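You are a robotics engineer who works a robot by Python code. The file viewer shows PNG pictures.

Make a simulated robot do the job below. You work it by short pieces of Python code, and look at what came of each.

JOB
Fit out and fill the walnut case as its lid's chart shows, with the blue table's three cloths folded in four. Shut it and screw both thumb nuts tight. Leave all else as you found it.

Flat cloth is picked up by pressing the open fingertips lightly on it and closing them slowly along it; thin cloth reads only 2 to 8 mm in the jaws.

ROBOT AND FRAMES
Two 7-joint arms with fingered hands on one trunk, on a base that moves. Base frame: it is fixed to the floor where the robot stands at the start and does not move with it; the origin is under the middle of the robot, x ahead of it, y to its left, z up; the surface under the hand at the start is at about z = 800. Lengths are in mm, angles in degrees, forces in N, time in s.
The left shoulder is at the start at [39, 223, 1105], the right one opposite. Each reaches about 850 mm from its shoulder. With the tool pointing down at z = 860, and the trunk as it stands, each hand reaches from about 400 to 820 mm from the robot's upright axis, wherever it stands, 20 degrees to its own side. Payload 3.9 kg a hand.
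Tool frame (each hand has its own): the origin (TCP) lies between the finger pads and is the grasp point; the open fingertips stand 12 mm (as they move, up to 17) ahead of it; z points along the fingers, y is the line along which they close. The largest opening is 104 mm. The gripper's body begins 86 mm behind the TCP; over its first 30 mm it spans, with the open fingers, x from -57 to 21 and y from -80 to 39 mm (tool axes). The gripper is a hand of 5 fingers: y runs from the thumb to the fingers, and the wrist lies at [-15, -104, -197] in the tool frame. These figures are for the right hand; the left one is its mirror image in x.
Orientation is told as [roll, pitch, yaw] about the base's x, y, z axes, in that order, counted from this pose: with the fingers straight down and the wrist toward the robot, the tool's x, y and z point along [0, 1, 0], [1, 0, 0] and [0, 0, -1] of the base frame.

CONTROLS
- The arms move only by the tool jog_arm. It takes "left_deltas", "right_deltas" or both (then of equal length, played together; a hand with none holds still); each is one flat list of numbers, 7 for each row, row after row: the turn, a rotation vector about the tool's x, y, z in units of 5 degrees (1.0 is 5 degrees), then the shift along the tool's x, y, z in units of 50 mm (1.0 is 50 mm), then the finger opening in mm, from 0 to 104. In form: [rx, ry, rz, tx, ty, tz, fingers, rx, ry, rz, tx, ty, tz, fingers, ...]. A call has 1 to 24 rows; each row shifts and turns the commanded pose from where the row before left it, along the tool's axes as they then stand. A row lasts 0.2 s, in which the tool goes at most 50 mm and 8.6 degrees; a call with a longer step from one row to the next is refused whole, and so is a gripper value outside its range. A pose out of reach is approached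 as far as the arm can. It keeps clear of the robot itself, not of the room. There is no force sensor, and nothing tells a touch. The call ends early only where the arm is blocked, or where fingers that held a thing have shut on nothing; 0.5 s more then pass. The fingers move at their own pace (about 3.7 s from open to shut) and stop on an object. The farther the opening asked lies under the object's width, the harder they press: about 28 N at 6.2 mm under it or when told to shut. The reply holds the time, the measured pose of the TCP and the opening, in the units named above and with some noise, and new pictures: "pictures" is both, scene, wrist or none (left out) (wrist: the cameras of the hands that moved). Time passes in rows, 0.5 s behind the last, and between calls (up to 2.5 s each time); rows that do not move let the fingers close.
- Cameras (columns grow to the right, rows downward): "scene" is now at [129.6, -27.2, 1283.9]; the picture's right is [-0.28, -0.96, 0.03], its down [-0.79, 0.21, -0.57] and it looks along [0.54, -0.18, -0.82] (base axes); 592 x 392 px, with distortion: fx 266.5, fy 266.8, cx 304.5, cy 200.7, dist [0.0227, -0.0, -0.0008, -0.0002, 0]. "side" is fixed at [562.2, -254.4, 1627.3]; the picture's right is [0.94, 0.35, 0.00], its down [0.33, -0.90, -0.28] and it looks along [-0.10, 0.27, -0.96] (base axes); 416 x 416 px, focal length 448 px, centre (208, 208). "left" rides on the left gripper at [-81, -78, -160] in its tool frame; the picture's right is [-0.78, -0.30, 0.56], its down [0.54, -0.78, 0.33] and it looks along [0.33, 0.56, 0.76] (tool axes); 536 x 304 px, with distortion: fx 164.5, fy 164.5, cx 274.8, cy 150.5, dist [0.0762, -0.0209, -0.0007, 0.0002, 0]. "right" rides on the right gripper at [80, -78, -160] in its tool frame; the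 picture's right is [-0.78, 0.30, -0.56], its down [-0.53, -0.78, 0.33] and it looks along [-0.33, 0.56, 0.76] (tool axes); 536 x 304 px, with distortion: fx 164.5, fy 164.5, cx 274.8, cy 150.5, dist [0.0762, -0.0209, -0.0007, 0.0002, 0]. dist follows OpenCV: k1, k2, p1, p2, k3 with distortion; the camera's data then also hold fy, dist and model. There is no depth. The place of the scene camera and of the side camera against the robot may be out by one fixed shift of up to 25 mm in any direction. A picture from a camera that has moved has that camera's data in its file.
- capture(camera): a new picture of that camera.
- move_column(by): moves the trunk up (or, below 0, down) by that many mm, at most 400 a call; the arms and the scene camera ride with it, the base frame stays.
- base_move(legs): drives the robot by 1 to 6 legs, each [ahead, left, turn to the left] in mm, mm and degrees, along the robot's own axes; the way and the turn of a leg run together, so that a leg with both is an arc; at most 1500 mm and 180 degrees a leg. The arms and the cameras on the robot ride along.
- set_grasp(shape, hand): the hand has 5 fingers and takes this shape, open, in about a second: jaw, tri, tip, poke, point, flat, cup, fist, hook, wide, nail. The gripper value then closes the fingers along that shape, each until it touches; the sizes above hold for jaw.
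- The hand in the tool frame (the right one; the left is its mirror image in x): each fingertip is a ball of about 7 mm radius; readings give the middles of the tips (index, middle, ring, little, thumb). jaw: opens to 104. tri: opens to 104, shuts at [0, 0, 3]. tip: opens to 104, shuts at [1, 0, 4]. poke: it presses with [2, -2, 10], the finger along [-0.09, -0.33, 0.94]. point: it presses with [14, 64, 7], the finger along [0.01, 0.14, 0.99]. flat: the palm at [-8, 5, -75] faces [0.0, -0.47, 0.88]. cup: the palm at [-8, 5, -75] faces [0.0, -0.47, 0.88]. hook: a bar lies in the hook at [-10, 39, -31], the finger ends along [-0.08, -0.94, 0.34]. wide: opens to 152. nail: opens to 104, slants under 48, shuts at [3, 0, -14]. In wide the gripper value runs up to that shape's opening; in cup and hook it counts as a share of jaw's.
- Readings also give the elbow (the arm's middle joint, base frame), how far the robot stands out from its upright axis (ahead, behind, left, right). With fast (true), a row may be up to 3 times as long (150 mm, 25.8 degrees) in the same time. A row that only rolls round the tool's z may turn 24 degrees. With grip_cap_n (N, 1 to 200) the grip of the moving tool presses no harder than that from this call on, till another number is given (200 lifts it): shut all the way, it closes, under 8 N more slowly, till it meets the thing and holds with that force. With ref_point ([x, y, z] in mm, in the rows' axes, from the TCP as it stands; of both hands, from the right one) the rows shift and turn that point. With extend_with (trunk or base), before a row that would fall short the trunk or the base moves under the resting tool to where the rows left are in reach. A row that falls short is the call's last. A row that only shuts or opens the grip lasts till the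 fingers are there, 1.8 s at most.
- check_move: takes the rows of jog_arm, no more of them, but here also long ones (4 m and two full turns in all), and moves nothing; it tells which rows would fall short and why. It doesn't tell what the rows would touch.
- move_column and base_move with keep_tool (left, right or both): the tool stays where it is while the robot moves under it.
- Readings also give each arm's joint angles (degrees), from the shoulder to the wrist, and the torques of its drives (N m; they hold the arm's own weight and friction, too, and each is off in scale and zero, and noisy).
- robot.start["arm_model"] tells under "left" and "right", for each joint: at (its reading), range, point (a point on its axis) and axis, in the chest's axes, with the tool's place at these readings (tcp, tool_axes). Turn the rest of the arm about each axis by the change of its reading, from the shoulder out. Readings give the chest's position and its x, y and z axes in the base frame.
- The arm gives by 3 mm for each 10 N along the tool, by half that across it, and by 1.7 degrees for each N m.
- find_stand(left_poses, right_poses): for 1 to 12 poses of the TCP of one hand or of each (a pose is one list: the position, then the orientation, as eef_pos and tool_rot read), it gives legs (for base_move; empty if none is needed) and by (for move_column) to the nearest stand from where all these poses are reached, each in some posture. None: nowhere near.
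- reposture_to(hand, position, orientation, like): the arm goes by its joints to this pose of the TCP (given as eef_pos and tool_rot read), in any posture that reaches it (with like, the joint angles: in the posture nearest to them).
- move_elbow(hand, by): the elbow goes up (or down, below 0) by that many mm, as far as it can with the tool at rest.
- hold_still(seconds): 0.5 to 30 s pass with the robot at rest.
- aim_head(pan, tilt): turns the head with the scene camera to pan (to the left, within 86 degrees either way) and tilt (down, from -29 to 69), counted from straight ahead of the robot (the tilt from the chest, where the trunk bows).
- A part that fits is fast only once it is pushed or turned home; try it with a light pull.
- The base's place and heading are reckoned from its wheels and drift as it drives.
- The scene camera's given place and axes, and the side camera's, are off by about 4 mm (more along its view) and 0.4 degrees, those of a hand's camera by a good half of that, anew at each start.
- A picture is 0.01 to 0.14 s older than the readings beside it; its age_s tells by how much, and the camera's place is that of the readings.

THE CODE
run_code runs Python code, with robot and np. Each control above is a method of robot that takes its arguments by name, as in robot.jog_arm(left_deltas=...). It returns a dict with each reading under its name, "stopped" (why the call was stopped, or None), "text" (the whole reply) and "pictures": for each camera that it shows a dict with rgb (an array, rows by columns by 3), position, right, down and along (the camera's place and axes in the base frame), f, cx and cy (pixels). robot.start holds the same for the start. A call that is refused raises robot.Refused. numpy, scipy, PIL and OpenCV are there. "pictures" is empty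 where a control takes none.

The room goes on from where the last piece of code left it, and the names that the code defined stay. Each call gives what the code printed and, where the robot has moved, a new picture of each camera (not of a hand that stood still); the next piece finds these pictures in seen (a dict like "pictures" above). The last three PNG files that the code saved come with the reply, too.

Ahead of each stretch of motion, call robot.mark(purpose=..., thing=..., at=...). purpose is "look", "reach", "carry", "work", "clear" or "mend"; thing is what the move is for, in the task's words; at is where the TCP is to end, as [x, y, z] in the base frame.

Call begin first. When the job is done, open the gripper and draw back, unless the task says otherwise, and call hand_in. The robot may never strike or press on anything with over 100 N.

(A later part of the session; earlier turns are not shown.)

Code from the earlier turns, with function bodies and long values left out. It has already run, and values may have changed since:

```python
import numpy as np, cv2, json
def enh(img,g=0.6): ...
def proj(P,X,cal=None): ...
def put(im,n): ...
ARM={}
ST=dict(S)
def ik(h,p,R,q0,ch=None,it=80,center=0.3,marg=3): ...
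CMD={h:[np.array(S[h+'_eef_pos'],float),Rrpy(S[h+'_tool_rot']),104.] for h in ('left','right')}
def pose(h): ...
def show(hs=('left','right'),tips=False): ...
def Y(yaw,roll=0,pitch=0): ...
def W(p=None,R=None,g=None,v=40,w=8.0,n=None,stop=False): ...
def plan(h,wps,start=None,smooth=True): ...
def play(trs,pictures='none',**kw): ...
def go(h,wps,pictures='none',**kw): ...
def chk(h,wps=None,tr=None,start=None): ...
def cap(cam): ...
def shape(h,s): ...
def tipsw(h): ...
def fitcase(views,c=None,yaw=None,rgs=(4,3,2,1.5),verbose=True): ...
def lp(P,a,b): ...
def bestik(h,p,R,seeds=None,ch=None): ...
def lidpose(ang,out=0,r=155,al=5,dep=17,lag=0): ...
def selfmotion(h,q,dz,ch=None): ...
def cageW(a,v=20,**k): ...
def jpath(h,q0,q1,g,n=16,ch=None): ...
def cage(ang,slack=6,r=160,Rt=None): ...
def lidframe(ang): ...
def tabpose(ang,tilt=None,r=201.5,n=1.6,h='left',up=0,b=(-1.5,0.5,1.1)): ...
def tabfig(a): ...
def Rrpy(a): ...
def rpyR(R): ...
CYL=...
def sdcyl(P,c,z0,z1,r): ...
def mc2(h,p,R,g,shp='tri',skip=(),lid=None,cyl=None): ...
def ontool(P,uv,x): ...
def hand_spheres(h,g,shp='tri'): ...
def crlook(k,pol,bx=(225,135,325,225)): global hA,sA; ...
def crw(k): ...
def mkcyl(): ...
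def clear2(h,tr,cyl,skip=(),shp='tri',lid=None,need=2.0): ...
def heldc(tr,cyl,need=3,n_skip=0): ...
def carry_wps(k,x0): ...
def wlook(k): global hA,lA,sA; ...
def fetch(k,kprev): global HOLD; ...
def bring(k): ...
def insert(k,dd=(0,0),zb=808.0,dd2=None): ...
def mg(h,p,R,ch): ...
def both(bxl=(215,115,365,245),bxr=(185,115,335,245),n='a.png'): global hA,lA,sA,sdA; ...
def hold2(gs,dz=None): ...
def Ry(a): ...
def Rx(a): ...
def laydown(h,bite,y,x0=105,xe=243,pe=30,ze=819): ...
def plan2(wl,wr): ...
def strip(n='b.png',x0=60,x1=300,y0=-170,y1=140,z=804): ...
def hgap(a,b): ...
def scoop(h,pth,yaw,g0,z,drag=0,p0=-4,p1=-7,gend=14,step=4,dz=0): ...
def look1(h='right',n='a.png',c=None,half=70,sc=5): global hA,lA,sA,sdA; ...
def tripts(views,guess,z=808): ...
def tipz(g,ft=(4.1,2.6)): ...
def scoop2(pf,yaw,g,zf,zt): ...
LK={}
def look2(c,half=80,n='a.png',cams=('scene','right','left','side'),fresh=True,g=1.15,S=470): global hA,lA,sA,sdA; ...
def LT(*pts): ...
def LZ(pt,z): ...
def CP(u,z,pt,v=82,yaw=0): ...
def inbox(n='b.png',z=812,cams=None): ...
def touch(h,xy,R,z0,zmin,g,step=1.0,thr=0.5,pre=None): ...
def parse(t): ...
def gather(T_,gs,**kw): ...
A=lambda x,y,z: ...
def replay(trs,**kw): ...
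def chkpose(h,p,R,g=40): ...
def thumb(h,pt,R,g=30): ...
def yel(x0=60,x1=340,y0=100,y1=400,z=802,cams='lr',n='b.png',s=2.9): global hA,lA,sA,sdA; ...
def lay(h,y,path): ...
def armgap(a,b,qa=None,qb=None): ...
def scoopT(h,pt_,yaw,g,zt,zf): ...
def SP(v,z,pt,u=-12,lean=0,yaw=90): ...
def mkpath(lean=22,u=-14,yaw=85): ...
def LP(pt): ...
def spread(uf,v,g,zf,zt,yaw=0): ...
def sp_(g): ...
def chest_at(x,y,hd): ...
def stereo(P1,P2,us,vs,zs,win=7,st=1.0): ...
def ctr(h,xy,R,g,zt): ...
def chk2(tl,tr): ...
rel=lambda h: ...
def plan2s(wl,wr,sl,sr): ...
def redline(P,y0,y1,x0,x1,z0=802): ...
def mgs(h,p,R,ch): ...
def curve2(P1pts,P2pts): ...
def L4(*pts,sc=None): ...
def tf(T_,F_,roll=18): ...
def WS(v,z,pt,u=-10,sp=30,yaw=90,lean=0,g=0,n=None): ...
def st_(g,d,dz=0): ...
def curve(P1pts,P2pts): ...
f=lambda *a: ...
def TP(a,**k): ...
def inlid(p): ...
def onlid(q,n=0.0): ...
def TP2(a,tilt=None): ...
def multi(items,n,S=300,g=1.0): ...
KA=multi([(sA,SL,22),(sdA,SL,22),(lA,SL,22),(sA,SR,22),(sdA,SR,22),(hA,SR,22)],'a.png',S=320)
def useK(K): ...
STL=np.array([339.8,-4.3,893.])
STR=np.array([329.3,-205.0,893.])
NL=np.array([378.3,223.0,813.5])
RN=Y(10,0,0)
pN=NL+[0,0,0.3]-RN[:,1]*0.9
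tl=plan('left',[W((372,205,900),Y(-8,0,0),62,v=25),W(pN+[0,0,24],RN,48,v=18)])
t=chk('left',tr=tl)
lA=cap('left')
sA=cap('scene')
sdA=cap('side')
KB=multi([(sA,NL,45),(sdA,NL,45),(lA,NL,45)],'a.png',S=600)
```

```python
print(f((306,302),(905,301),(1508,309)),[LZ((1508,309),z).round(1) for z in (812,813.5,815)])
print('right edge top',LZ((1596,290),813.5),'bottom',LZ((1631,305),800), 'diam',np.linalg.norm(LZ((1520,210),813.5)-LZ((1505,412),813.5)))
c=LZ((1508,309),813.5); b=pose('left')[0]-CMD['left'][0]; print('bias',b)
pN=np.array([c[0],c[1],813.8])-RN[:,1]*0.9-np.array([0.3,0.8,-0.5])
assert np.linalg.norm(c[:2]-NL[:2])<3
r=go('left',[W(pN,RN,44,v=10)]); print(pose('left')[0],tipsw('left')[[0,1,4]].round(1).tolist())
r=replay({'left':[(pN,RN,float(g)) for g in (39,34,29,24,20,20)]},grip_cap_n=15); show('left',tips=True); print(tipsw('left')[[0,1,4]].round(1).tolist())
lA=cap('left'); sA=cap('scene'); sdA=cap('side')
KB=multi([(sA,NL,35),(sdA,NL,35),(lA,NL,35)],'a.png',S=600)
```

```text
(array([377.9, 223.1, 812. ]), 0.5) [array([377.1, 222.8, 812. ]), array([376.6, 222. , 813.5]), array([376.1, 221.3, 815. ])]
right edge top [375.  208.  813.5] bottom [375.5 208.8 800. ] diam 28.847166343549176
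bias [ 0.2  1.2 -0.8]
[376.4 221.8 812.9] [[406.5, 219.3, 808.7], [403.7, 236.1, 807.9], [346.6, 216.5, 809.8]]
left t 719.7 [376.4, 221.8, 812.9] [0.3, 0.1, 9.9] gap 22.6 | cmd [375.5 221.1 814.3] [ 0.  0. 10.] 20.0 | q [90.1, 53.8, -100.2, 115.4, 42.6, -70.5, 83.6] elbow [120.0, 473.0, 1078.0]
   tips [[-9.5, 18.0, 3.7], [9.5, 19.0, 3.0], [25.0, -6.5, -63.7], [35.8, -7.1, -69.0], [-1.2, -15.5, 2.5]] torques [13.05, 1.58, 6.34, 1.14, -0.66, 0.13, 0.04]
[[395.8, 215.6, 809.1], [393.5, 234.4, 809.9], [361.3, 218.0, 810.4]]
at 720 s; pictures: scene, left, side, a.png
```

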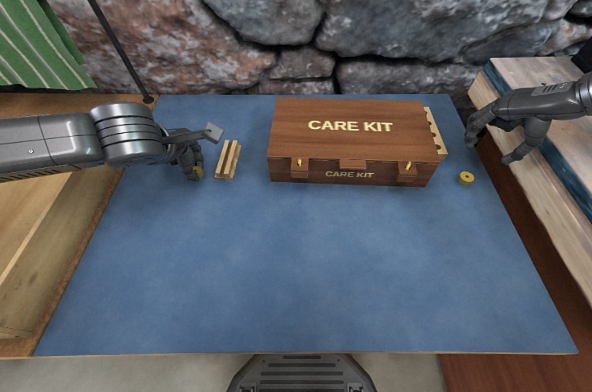

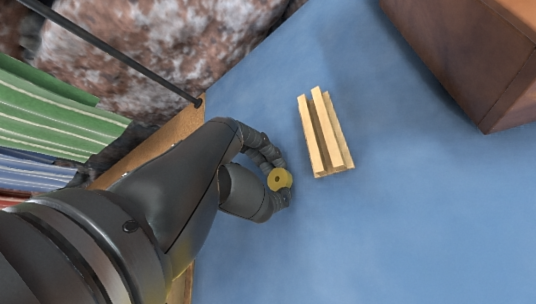

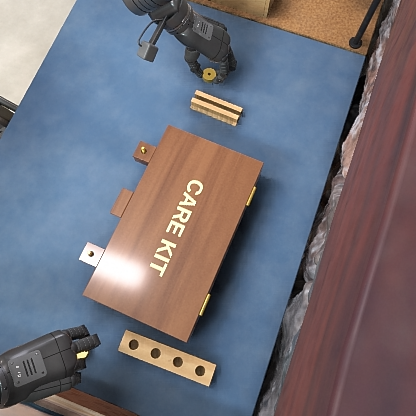

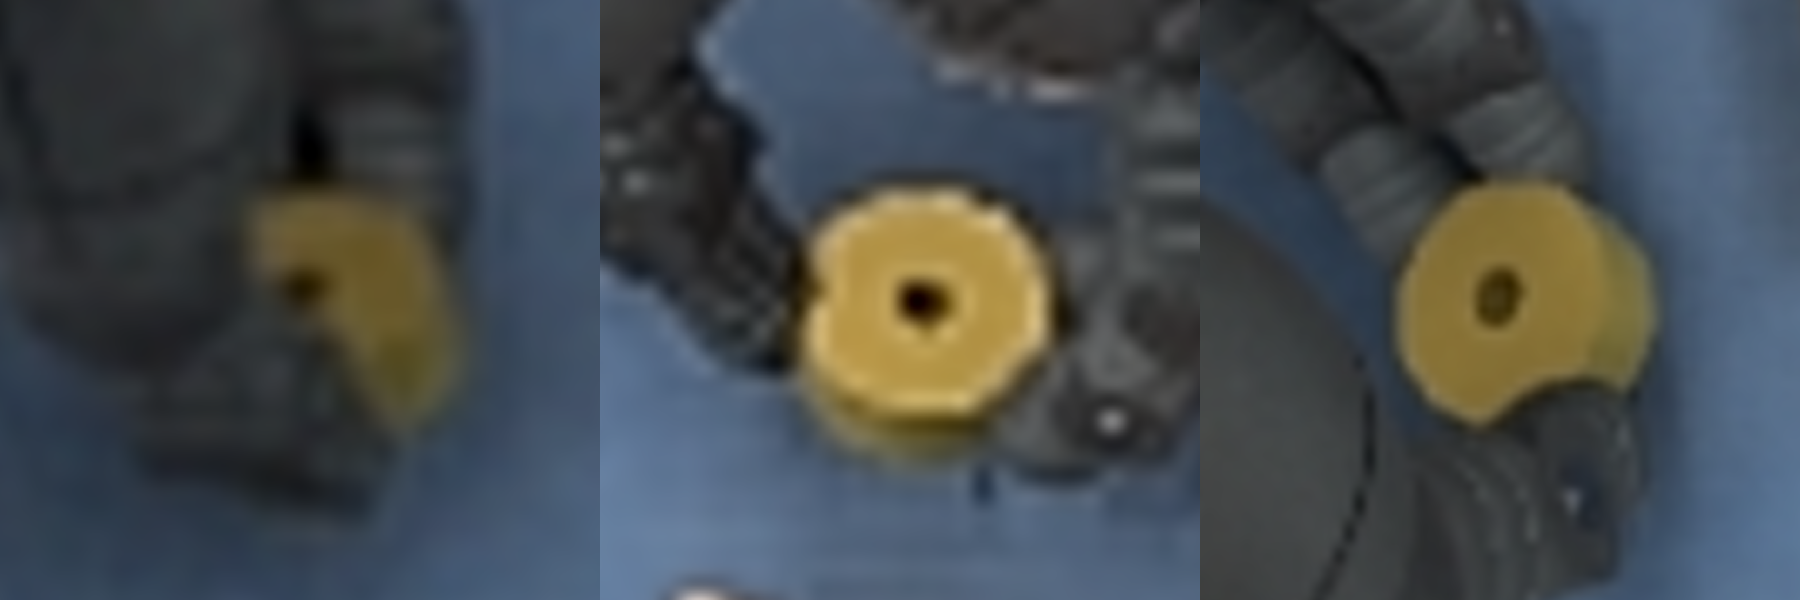

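```python
p,R=pose('left'); c=LZ((1498,297),813.5); NT=R.T@(c-p); print('nut top in tool',NT.round(2), 'side',(R.T@(LZ((923,302),813.5)-p)).round(2))
def npose(top,yaw,nt): R=Y(yaw); return np.array(top,float)-R@nt,R
pH,RH=npose([STL[0],STL[1],935],70,NT)
tl=plan('left',[W(pN+[0,0,25],RN,20,v=12),W((372,190,915),Y(22),20,v=30),W((348,60,945),Y(52),20,v=30),W(pH,RH,20,v=22)])
clear2('left',tl,CYL,lid=0); t=chk('left',tr=tl); print(len(tl),t[:30]); assert t.startswith('every')
robot.mark(purpose='carry',thing='left thumb nut',at=[float(x) for x in (pH-[0,0,38]).round()])
r=replay({'left':tl}); show('left',tips=True)
lA=cap('left'); sA=cap('scene'); sdA=cap('side'); hA=cap('right')
c_=[STL[0],STL[1],908]
KB=multi([(sA,c_,45),(sdA,c_,45),(lA,c_,45)],'a.png',S=620)
```

```text
nut top in tool [ 1.   2.5 -0.6] side [ 1.1  4.6 -0.6]
{}
14 every row is in reach
left fin
left t 723.1 [340.6, -7.0, 932.8] [0.1, 0.2, 69.9] gap 22.2 | cmd [339.8  -7.  934.4] [ 0.  0. 70.] 20.0 | q [113.2, -1.5, -105.7, 83.8, 91.5, -108.8, 149.9] elbow [224.0, 192.0, 1196.0]
   tips [[-9.5, 18.0, 3.7], [9.2, 19.1, 4.3], [25.1, -5.1, -62.6], [35.7, -6.6, -68.6], [0.3, -18.4, 3.1]] torques [15.24, 2.62, 5.51, -1.63, -0.24, -0.6, 0.04]
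at 723 s; pictures: scene, left, side, a.png
```

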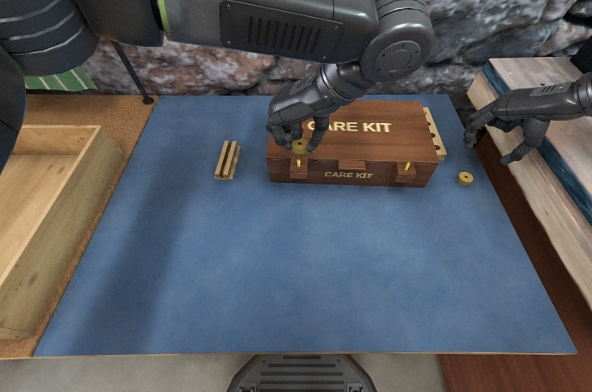

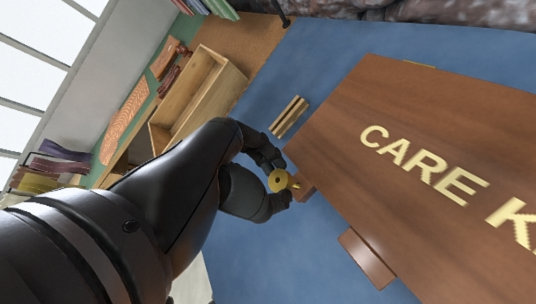

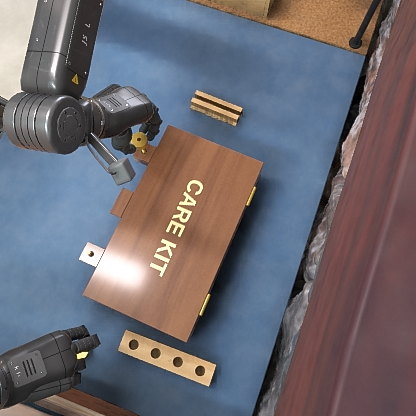

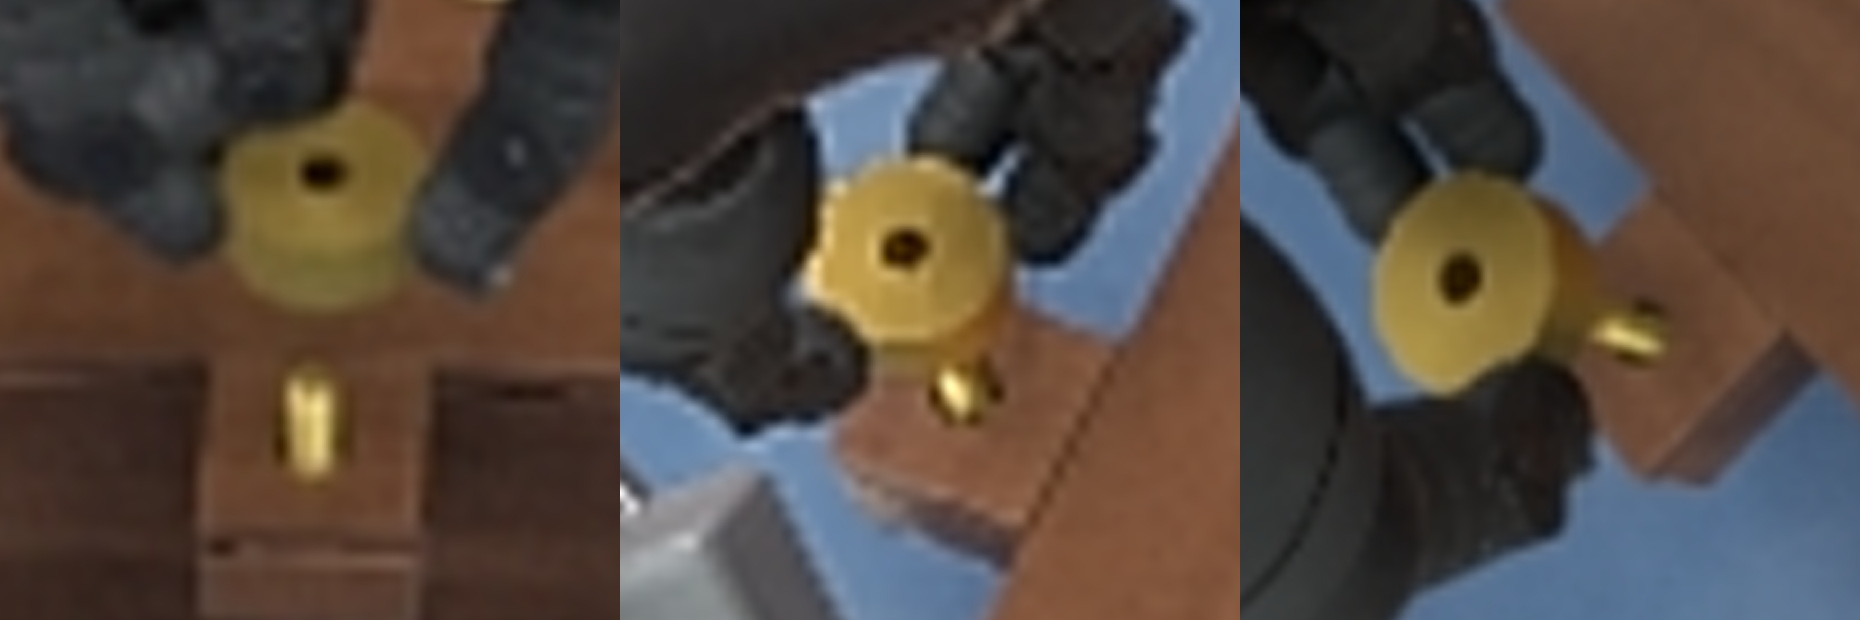

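```python
nut,e=LT((323,172),(905,248),(1459,278)); print('nut',nut.round(2),e)
hole,e=LT((312,441),(966,391),(1636,333)); print('hole',hole.round(2),e)
tip,e=LT((308,381),(946,380),(1603,326)); print('tip',tip.round(2),e)
for i,(qn,qh) in enumerate((((323,172),(312,441)),((905,248),(966,391)),((1459,278),(1636,333)))):
    print(i,LZ(qn,nut[2]).round(1),LZ(qh,hole[2]).round(1),(LZ(qn,nut[2])-LZ(qh,hole[2])).round(1))
p,R=pose('left'); print('nut in tool',(R.T@(nut-p)).round(2))
def ring(c,r=14.45,n=48,Rn=np.eye(3)): a=np.linspace(0,2*np.pi,n); return np.array(c)+np.stack([r*np.cos(a),r*np.sin(a),0*a],1)@Rn.T
def drawK(K,curves,n='b.png',g=1.0):
    S=K['S']; ims=[]
    for i in range(len(K)-1):
        P,M=K[i]; im=cv2.warpAffine(enh(P['rgb'],g),M,(S,S),flags=cv2.INTER_CUBIC|cv2.WARP_INVERSE_MAP)
        for cv_ in curves:
            uv=(proj(P,cv_)-0.5-M[:,2])/M[0,0]; cv2.polylines(im,[np.round(uv*16).astype(np.int32)],False,(0,255,0),1,cv2.LINE_AA,4)
        ims.append(im)
    put(np.hstack(ims),n)
drawK(KB,[ring(nut),ring(nut-[0,0,13.5]),ring(hole,5),ring(tip,3)])
```

```text
nut [340.6  -6.1 933.8] 0.3105094816221481
hole [340.6  -3.6 880.3] 0.3735698279363078
tip [340.6  -5.  892.2] 1.4845796480074114
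0 [340.1  -6.5 933.8] [340.2  -4.1 880.3] [-0.1 -2.4 53.4]
1 [341.   -6.5 933.8] [341.1  -4.1 880.3] [-0.  -2.4 53.4]
2 [340.4  -5.7 933.8] [340.4  -3.  880.3] [ 0.  -2.7 53.4]
nut in tool [ 0.3  0.8 -1. ]
at 723 s; pictures: b.png
```

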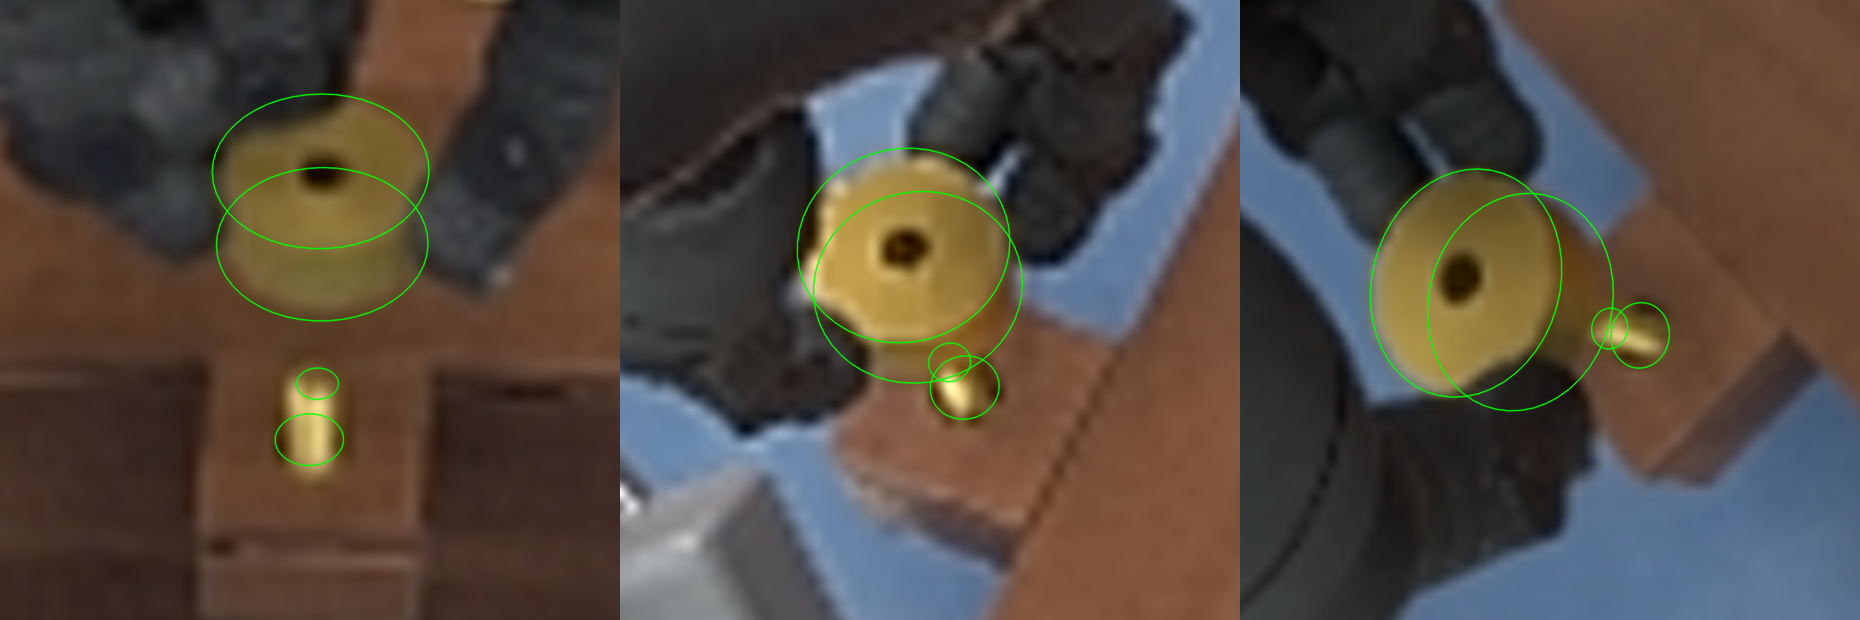

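```python
NT=np.array([0.3,0.8,-1.0]); p0=CMD['left'][0].copy(); z0=pose('left')[0][2]
pS=p0+[0,2.5,-25]
r=go('left',[W(pS+[0,0,8],RH,20,v=10),W(pS,RH,20,v=5)]); print(pose('left')[0],pose('left')[0]-CMD['left'][0],ST['left_fingertips'],ST['left_joint torques'])
lA=cap('left'); sA=cap('scene'); sdA=cap('side')
c_=[STL[0],STL[1],898]
KB=multi([(sA,c_,35),(sdA,c_,35),(lA,c_,35)],'a.png',S=620)
nutp=pose('left')[0]+pose('left')[1]@NT; print(nutp)
drawK(KB,[ring(nutp,14),ring(nutp-[0,0,12],14),ring(nutp,3.2),ring(hole,5),ring([hole[0],hole[1],894],3)])
```

```text
[340.7  -4.6 908.1] [ 0.9 -0.1 -1.3] [[-9.0, 16.6, 4.9], [8.7, 18.1, 4.1], [24.7, -5.2, -64.7], [36.8, -4.6, -69.4], [0.3, -18.4, 3.1]] [15.35, 2.02, 5.37, -1.67, -0.39, -0.63, 0.02]
[340.7  -3.7 909.1]
at 725 s; pictures: scene, left, side, a.png, b.png
```

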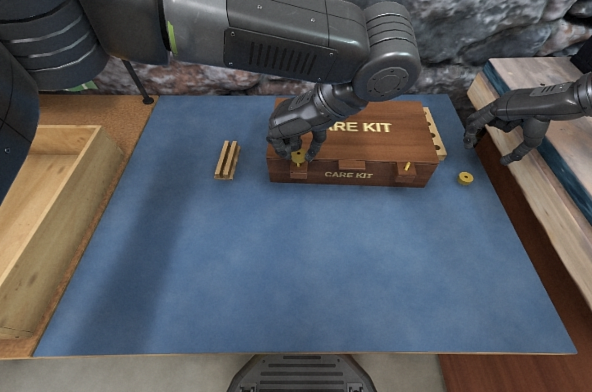

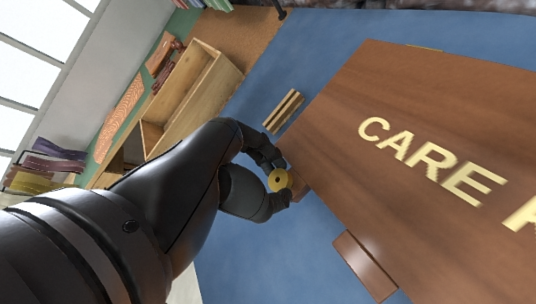

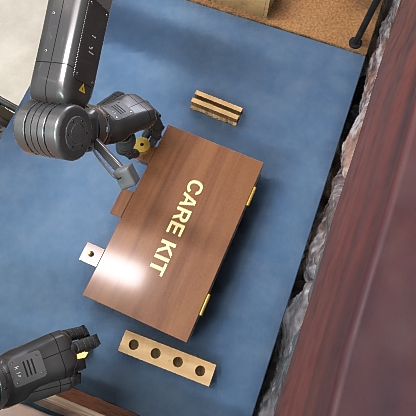

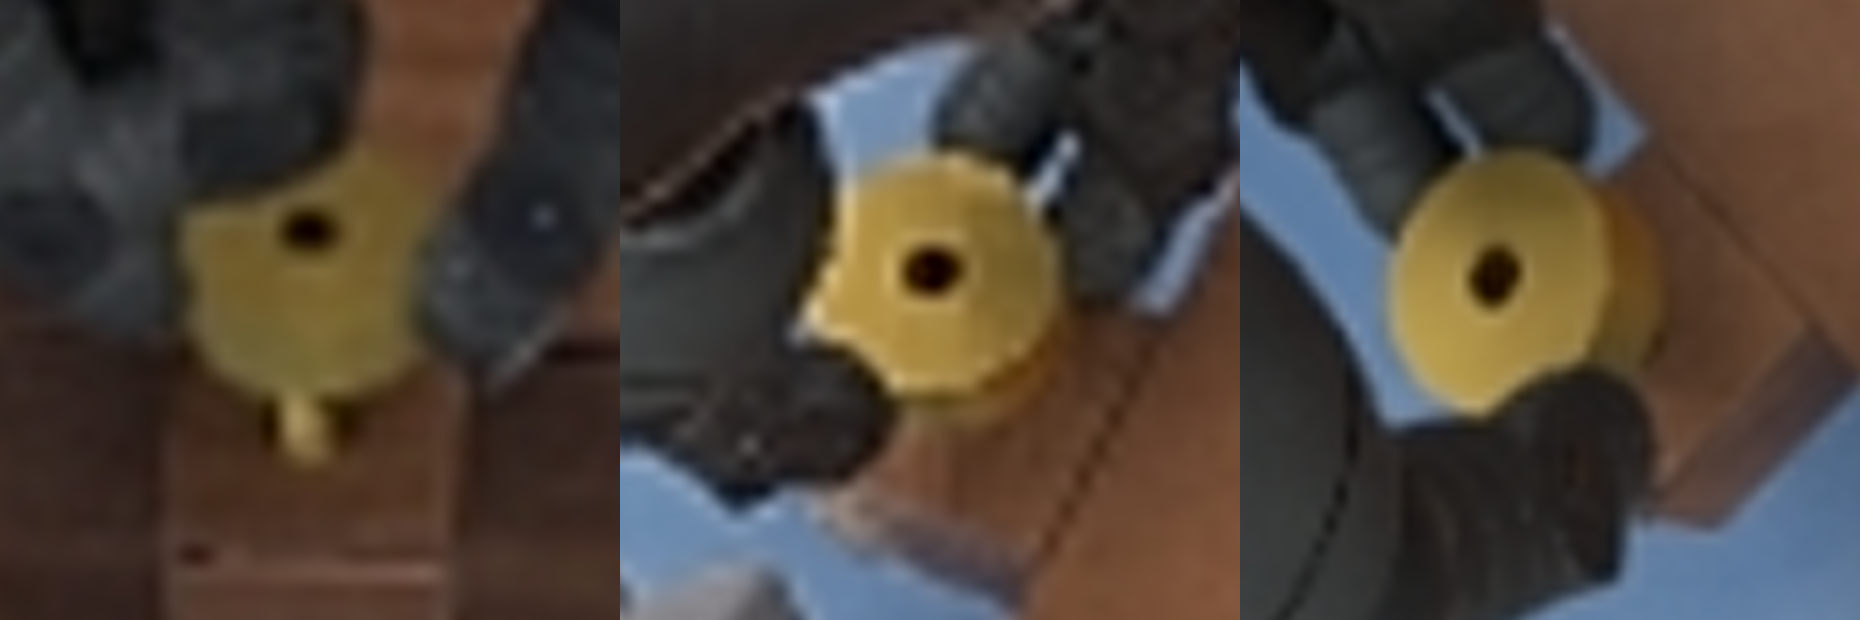

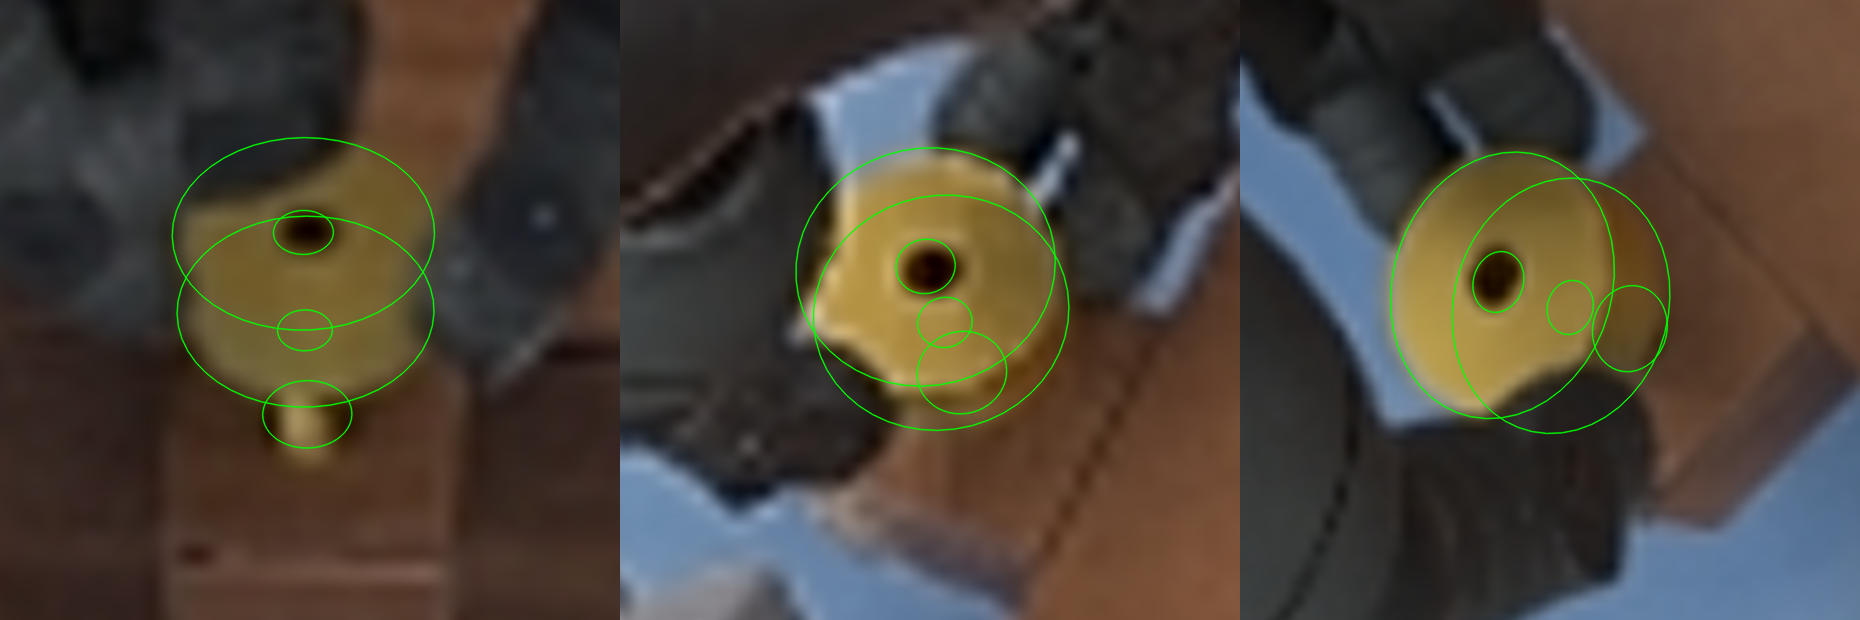

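```python
b0=pose('left')[0]-CMD['left'][0]; tq0=np.array(ST['left_joint torques'])
for dz in (5.5,8.5,11.5,14.5,17):
    r=go('left',[W(pS-[0,0,dz],RH,20,v=3)])
    e=pose('left')[0]-CMD['left'][0]-b0; ft=np.array(ST['left_fingertips'])[[0,1,4]]
    print(dz,'nut bottom',round(pose('left')[0][2]+1-12,1),'err',e.round(1),'rot',ST['left_tool_rot'],'tips z',ft[:,2],'dtq',(np.array(ST['left_joint torques'])-tq0).round(1))
    if e[2]>0.9 or r['stopped']: break
lA=cap('left'); sA=cap('scene'); sdA=cap('side')
KB=multi([(sA,c_,35),(sdA,c_,35),(lA,c_,35)],'a.png',S=620)
nutp=pose('left')[0]+pose('left')[1]@NT; print(nutp)
drawK(KB,[ring(nutp,14),ring(nutp-[0,0,12],14),ring(nutp,3.2),ring(hole,5)])
```

```text
5.5 nut bottom 891.8 err [0.1 0.1 0.2] rot [0.1, 0.2, 69.9] tips z [4.9 4.  3.2] dtq [ 0.1 -0.1 -0.3  0.2 -0.  -0.   0. ]
8.5 nut bottom 888.6 err [0.  0.2 0. ] rot [0.1, 0.3, 69.9] tips z [4.9 4.8 3. ] dtq [ 0.3  0.1  0.   0.3  0.  -0.1  0. ]
11.5 nut bottom 885.4 err [-0.1  0.1 -0.2] rot [0.1, 0.2, 69.9] tips z [3.5 3.4 3. ] dtq [ 1.  -0.3 -0.6  0.   0.  -0.1  0. ]
14.5 nut bottom 884.5 err [0.  0.1 1.9] rot [0.0, 0.2, 69.9] tips z [2.1 3.4 3. ] dtq [-1.1  0.3 -1.   0.7  0.4  0.3 -0.1]
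[340.7  -3.6 896.5]
at 729 s; pictures: scene, left, side, a.png, b.png
```

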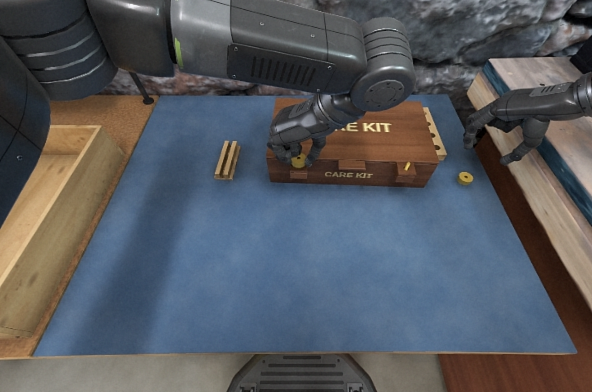

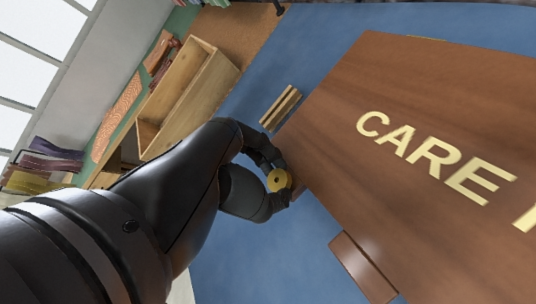

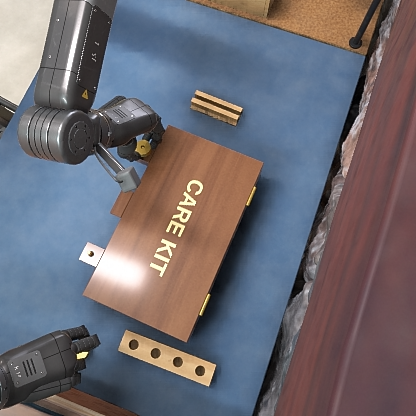

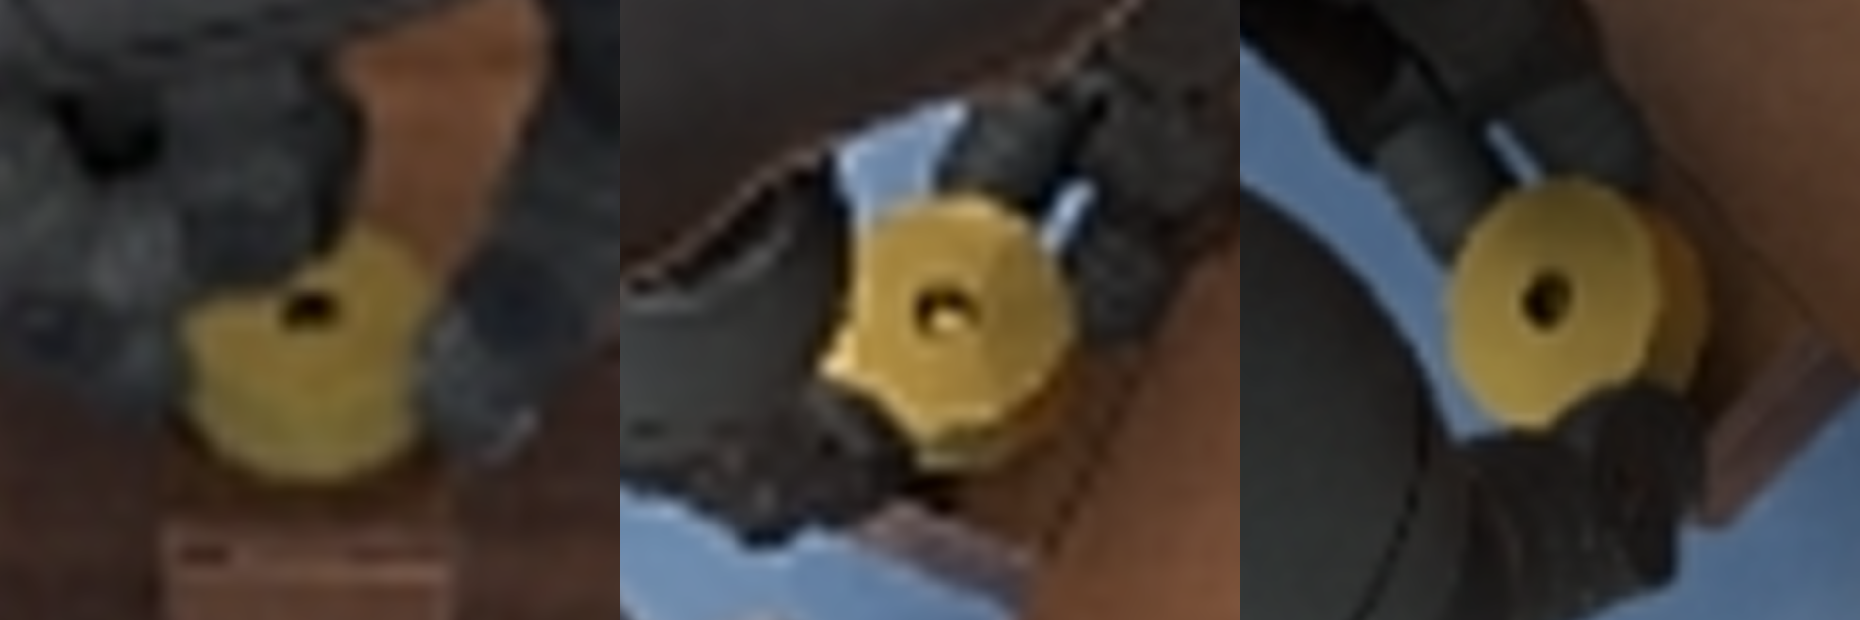

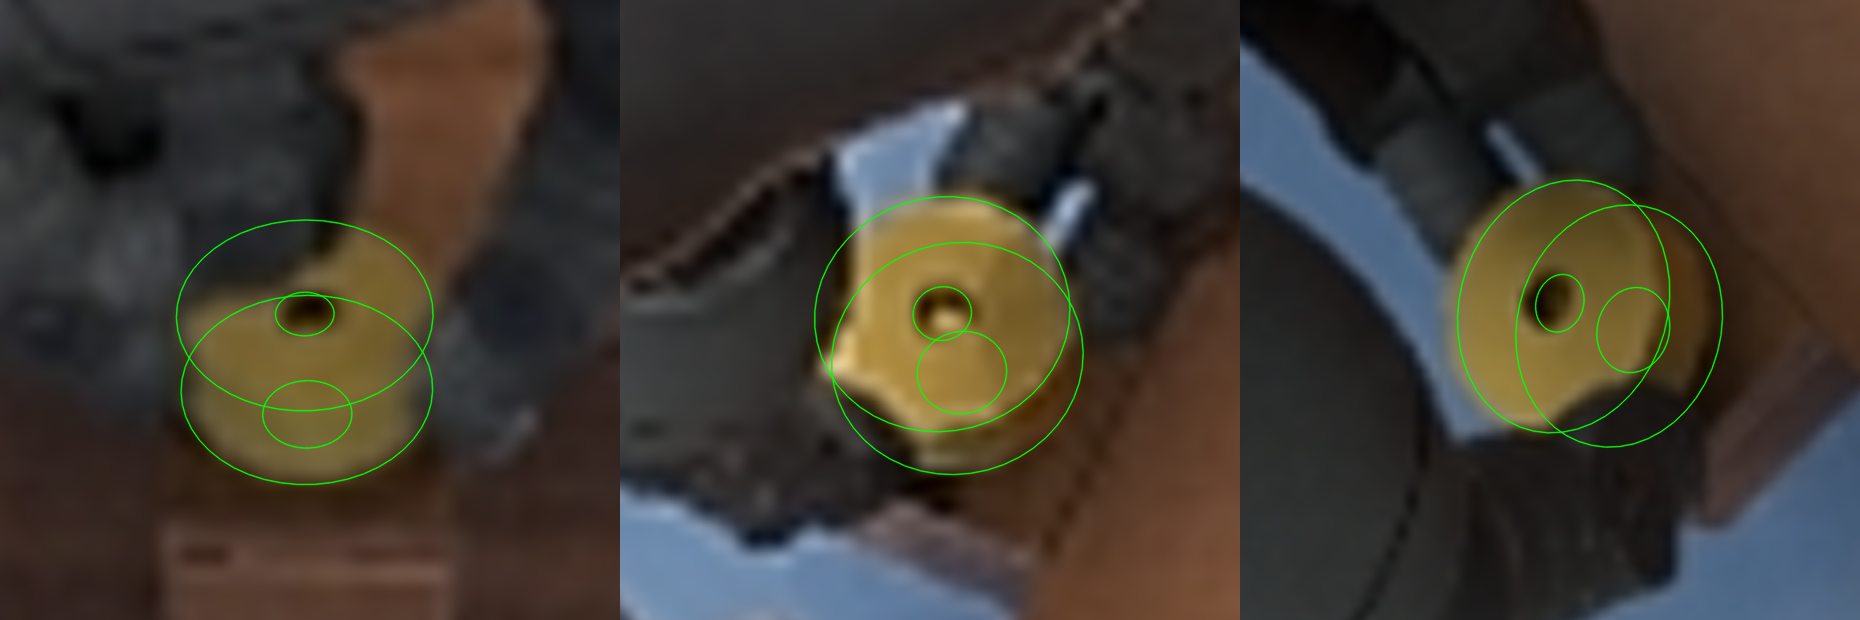

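```python
SX={'left':np.array([340.7,-3.6])}; NTs={'left':NT.copy()}; BI={'left':np.array([0.7,0.1,-1.2])}
def sp(h,yaw,ztop,g):
    R=Y(yaw); return (np.array([*SX[h],ztop])-R@NTs[h]-BI[h],R,float(g))
def turn(h,y0,y1,z0,z1,g,step=8.0,**kw):
    n=int(np.ceil(abs(y1-y0)/step)); tr=[sp(h,y0+(y1-y0)*k/n,z0+(z1-z0)*k/n,g) for k in range(1,n+1)]
    r=play({h:tr},**kw); p,R=pose(h); nt=p+R@NTs[h]
    print('yaw cmd',y1,'got',ST[h+'_tool_rot'],'top cmd',round(z1,1),'nut',nt.round(1),'gap',ST[h+'_finger_gap'],'tips',np.array(ST[h+'_fingertips'])[[0,1,4]].tolist(),'tq',ST[h+'_joint torques'][4:],r['stopped'])
    return r,nt
robot.mark(purpose='work',thing='left thumb nut: screw it down',at=[340,-4,891])
print(sp('left',70,894.6,20)[0],CMD['left'][0])
r,nt=turn('left',70,-10,894.8,894.3,20)
def nutlook(h,n='a.png',extra=()):
    global lA,hA,sA,sdA
    P=cap(h); sA=cap('scene'); sdA=cap('side')
    if h=='left': lA=P
    else: hA=P
    c=[*SX[h],888]; return multi([(sA,c,32),(sdA,c,32),(P,c,32)],n,S=620)
KB=nutlook('left')
```

```text
[340.   -4.6 894.8] [339.8  -4.5 894.9]
yaw cmd -10 got [0.0, 0.1, -10.0] top cmd 894.3 nut [339.9  -4.1 896.2] gap 20.5 tips [[-7.3, 16.7, 4.1], [9.2, 16.4, 4.1], [-1.0, -17.2, 2.5]] tq [-0.82, -0.23, -0.1] None
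at 732 s; pictures: scene, left, side, a.png
```

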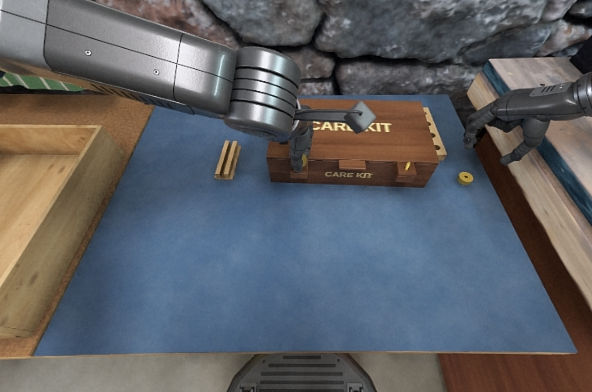

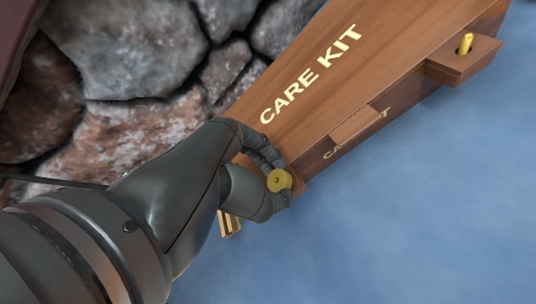

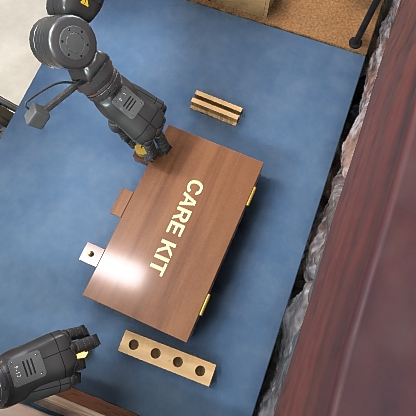

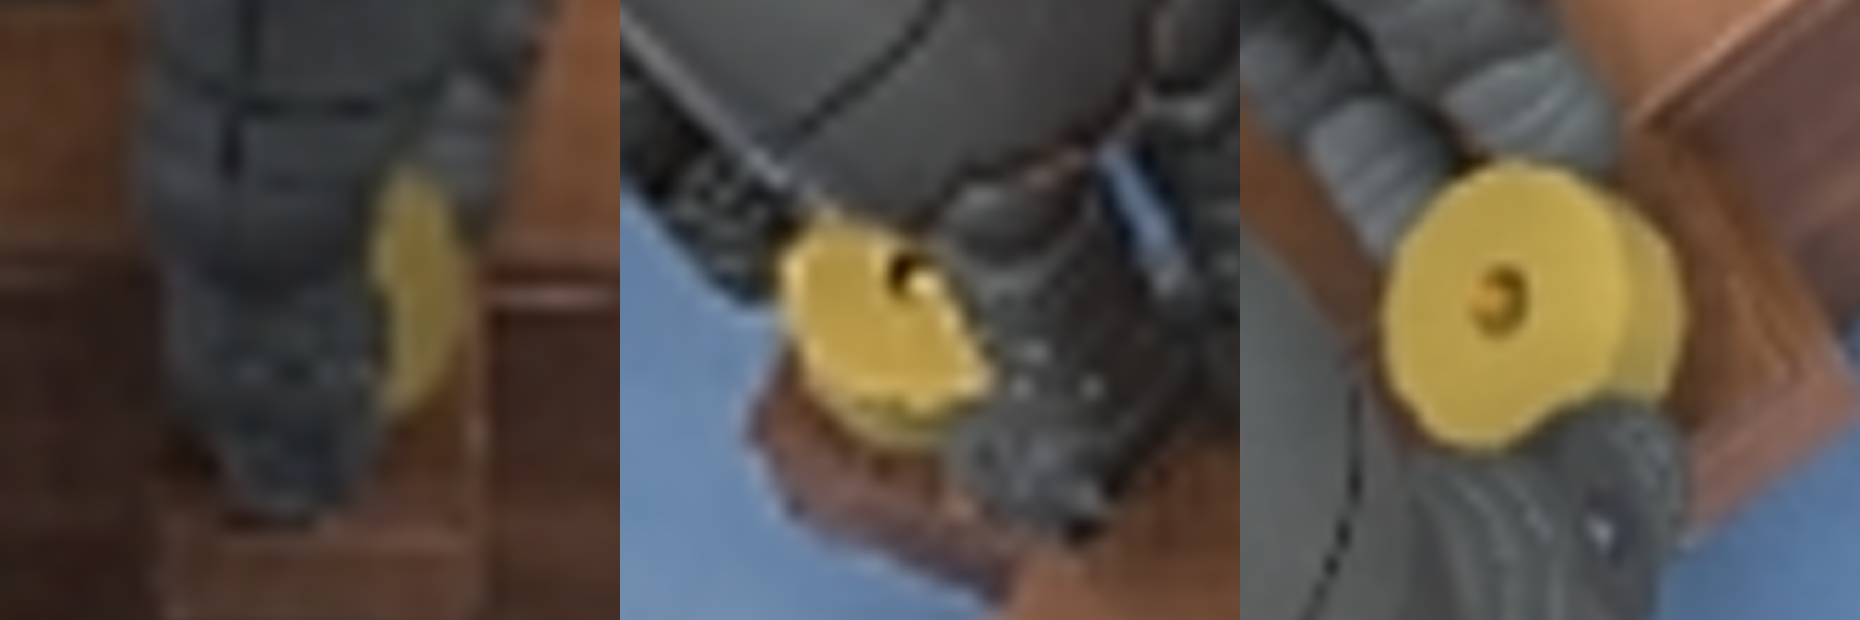

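```python
r,nt=turn('left',-10,-170,894.3,893.0,16,grip_cap_n=15)
KB=nutlook('left'); print(fitcase([sA]))
```

```text
yaw cmd -170 got [-0.3, -0.4, -169.5] top cmd 893.0 nut [340.5  -2.3 894.8] gap 20.6 tips [[-8.8, 16.9, 4.2], [9.2, 17.9, 3.7], [-1.3, -16.2, 2.0]] tq [0.6, 0.97, -0.19] None
case [444.53, -108.72, -3.08] [62] px 0.24
[ 444.5 -108.7   -3.1]
at 736 s; pictures: scene, left, side, a.png
```

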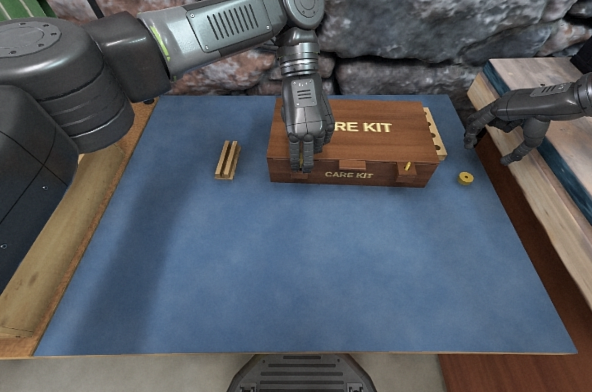

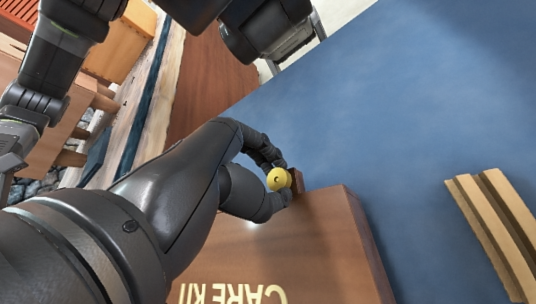

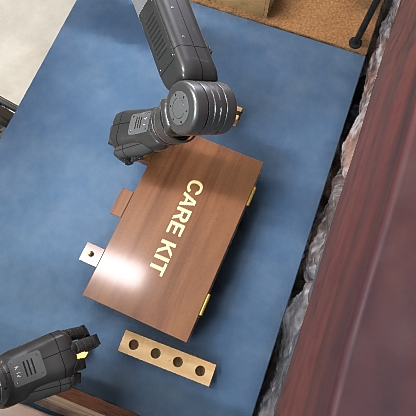

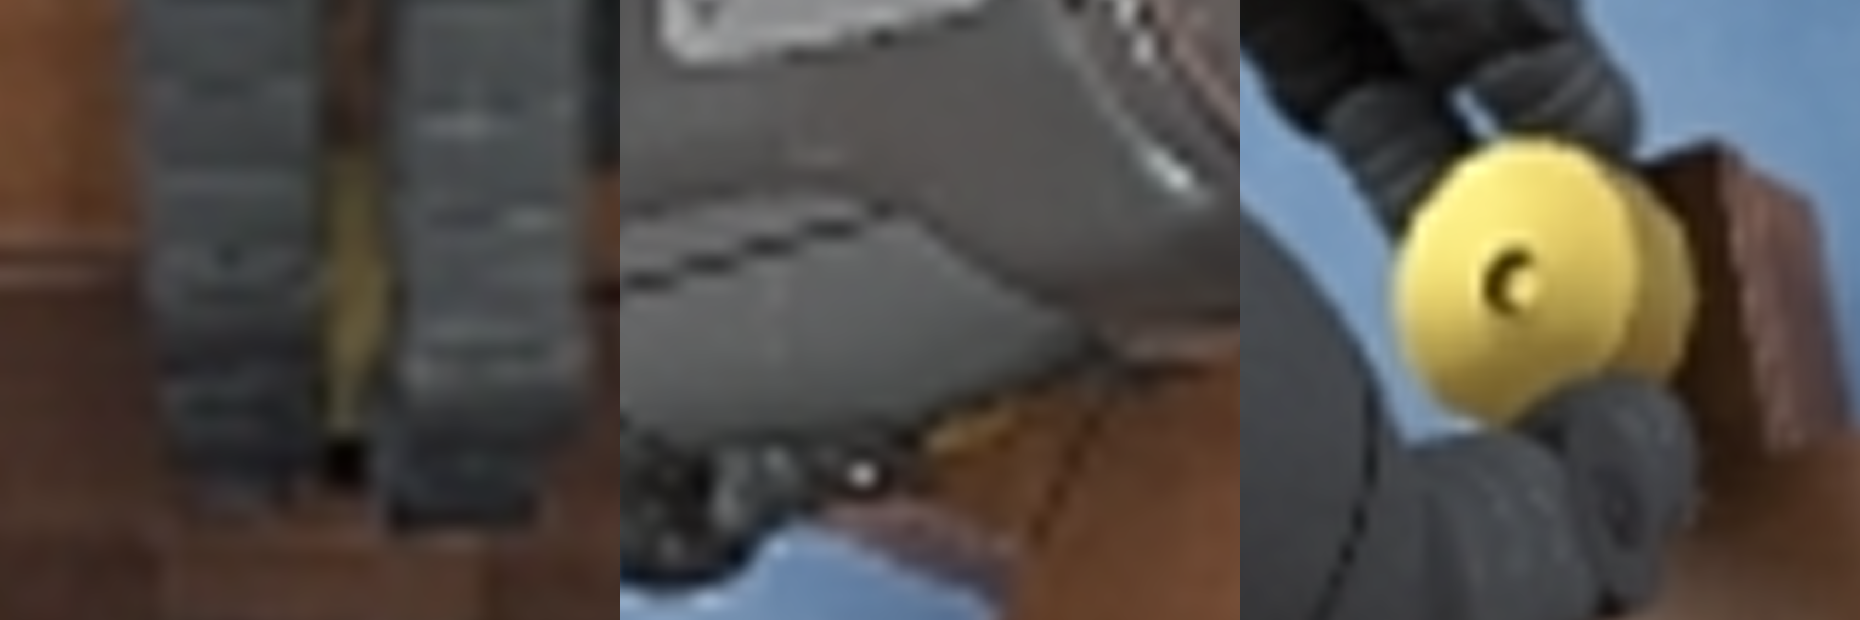

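```python
def regrip(h,y0,y1,ztop,g=16,cap_=15,go_=44):
    p,R,g0=CMD[h]; p1=sp(h,y1,ztop,go_)[0]; pm=np.array([*(SX[h]-BI[h][:2]),p1[2]])
    tr=[(p,R,26.),(p,R,32.),((p+pm)/2,R,38.),(pm,Y(y0+6),float(go_))]
    n=int(np.ceil((y1-y0-12)/15)); tr+=[(pm,Y(y0+6+(y1-y0-12)*k/n),float(go_)) for k in range(1,n+1)]
    tr+=[(p1,Y(y1),float(go_)-4)]
    r=replay({h:tr})
    r=replay({h:[(p1,Y(y1),float(x)) for x in (34,28,22,g,g)]},grip_cap_n=cap_)
    print('regrip',pose(h)[0],ST[h+'_tool_rot'],ST[h+'_finger_gap'],np.array(ST[h+'_fingertips'])[[0,1,4]].tolist(),r['stopped'])
    return r
r=regrip('left',-170,70,896.2)
KB=nutlook('left','b.png')
if not r['stopped'] and 17<ST['left_finger_gap']<27:
    r,nt=turn('left',70,-50,896.2,895.2,16)
    r,nt=turn('left',-50,-170,895.2,894.3,16)
KB=nutlook('left'); print(fitcase([sA]))
```

```text
regrip [340.8  -5.  894.6] [0.0, 0.0, 70.0] 22.6 [[-9.7, 16.5, 4.4], [8.9, 18.7, 3.0], [-0.9, -16.8, 2.6]] None
yaw cmd -50 got [0.1, 0.1, -50.2] top cmd 895.2 nut [339.3  -4.2 894.8] gap 20.1 tips [[-8.3, 14.8, 3.5], [8.6, 16.7, 4.3], [-0.4, -17.9, 3.3]] tq [-0.7, 0.71, -0.11] None
yaw cmd -170 got [-0.1, 0.1, -169.7] top cmd 894.3 nut [340.8  -2.3 894.1] gap 20.1 tips [[-9.2, 17.6, 3.7], [7.8, 19.1, 4.1], [-0.6, -15.4, 2.8]] tq [0.41, 1.61, -0.33] None
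case [444.42, -108.8, -2.92] [61] px 0.22
[ 444.4 -108.8   -2.9]
at 751 s; pictures: scene, side, b.png, a.png
```

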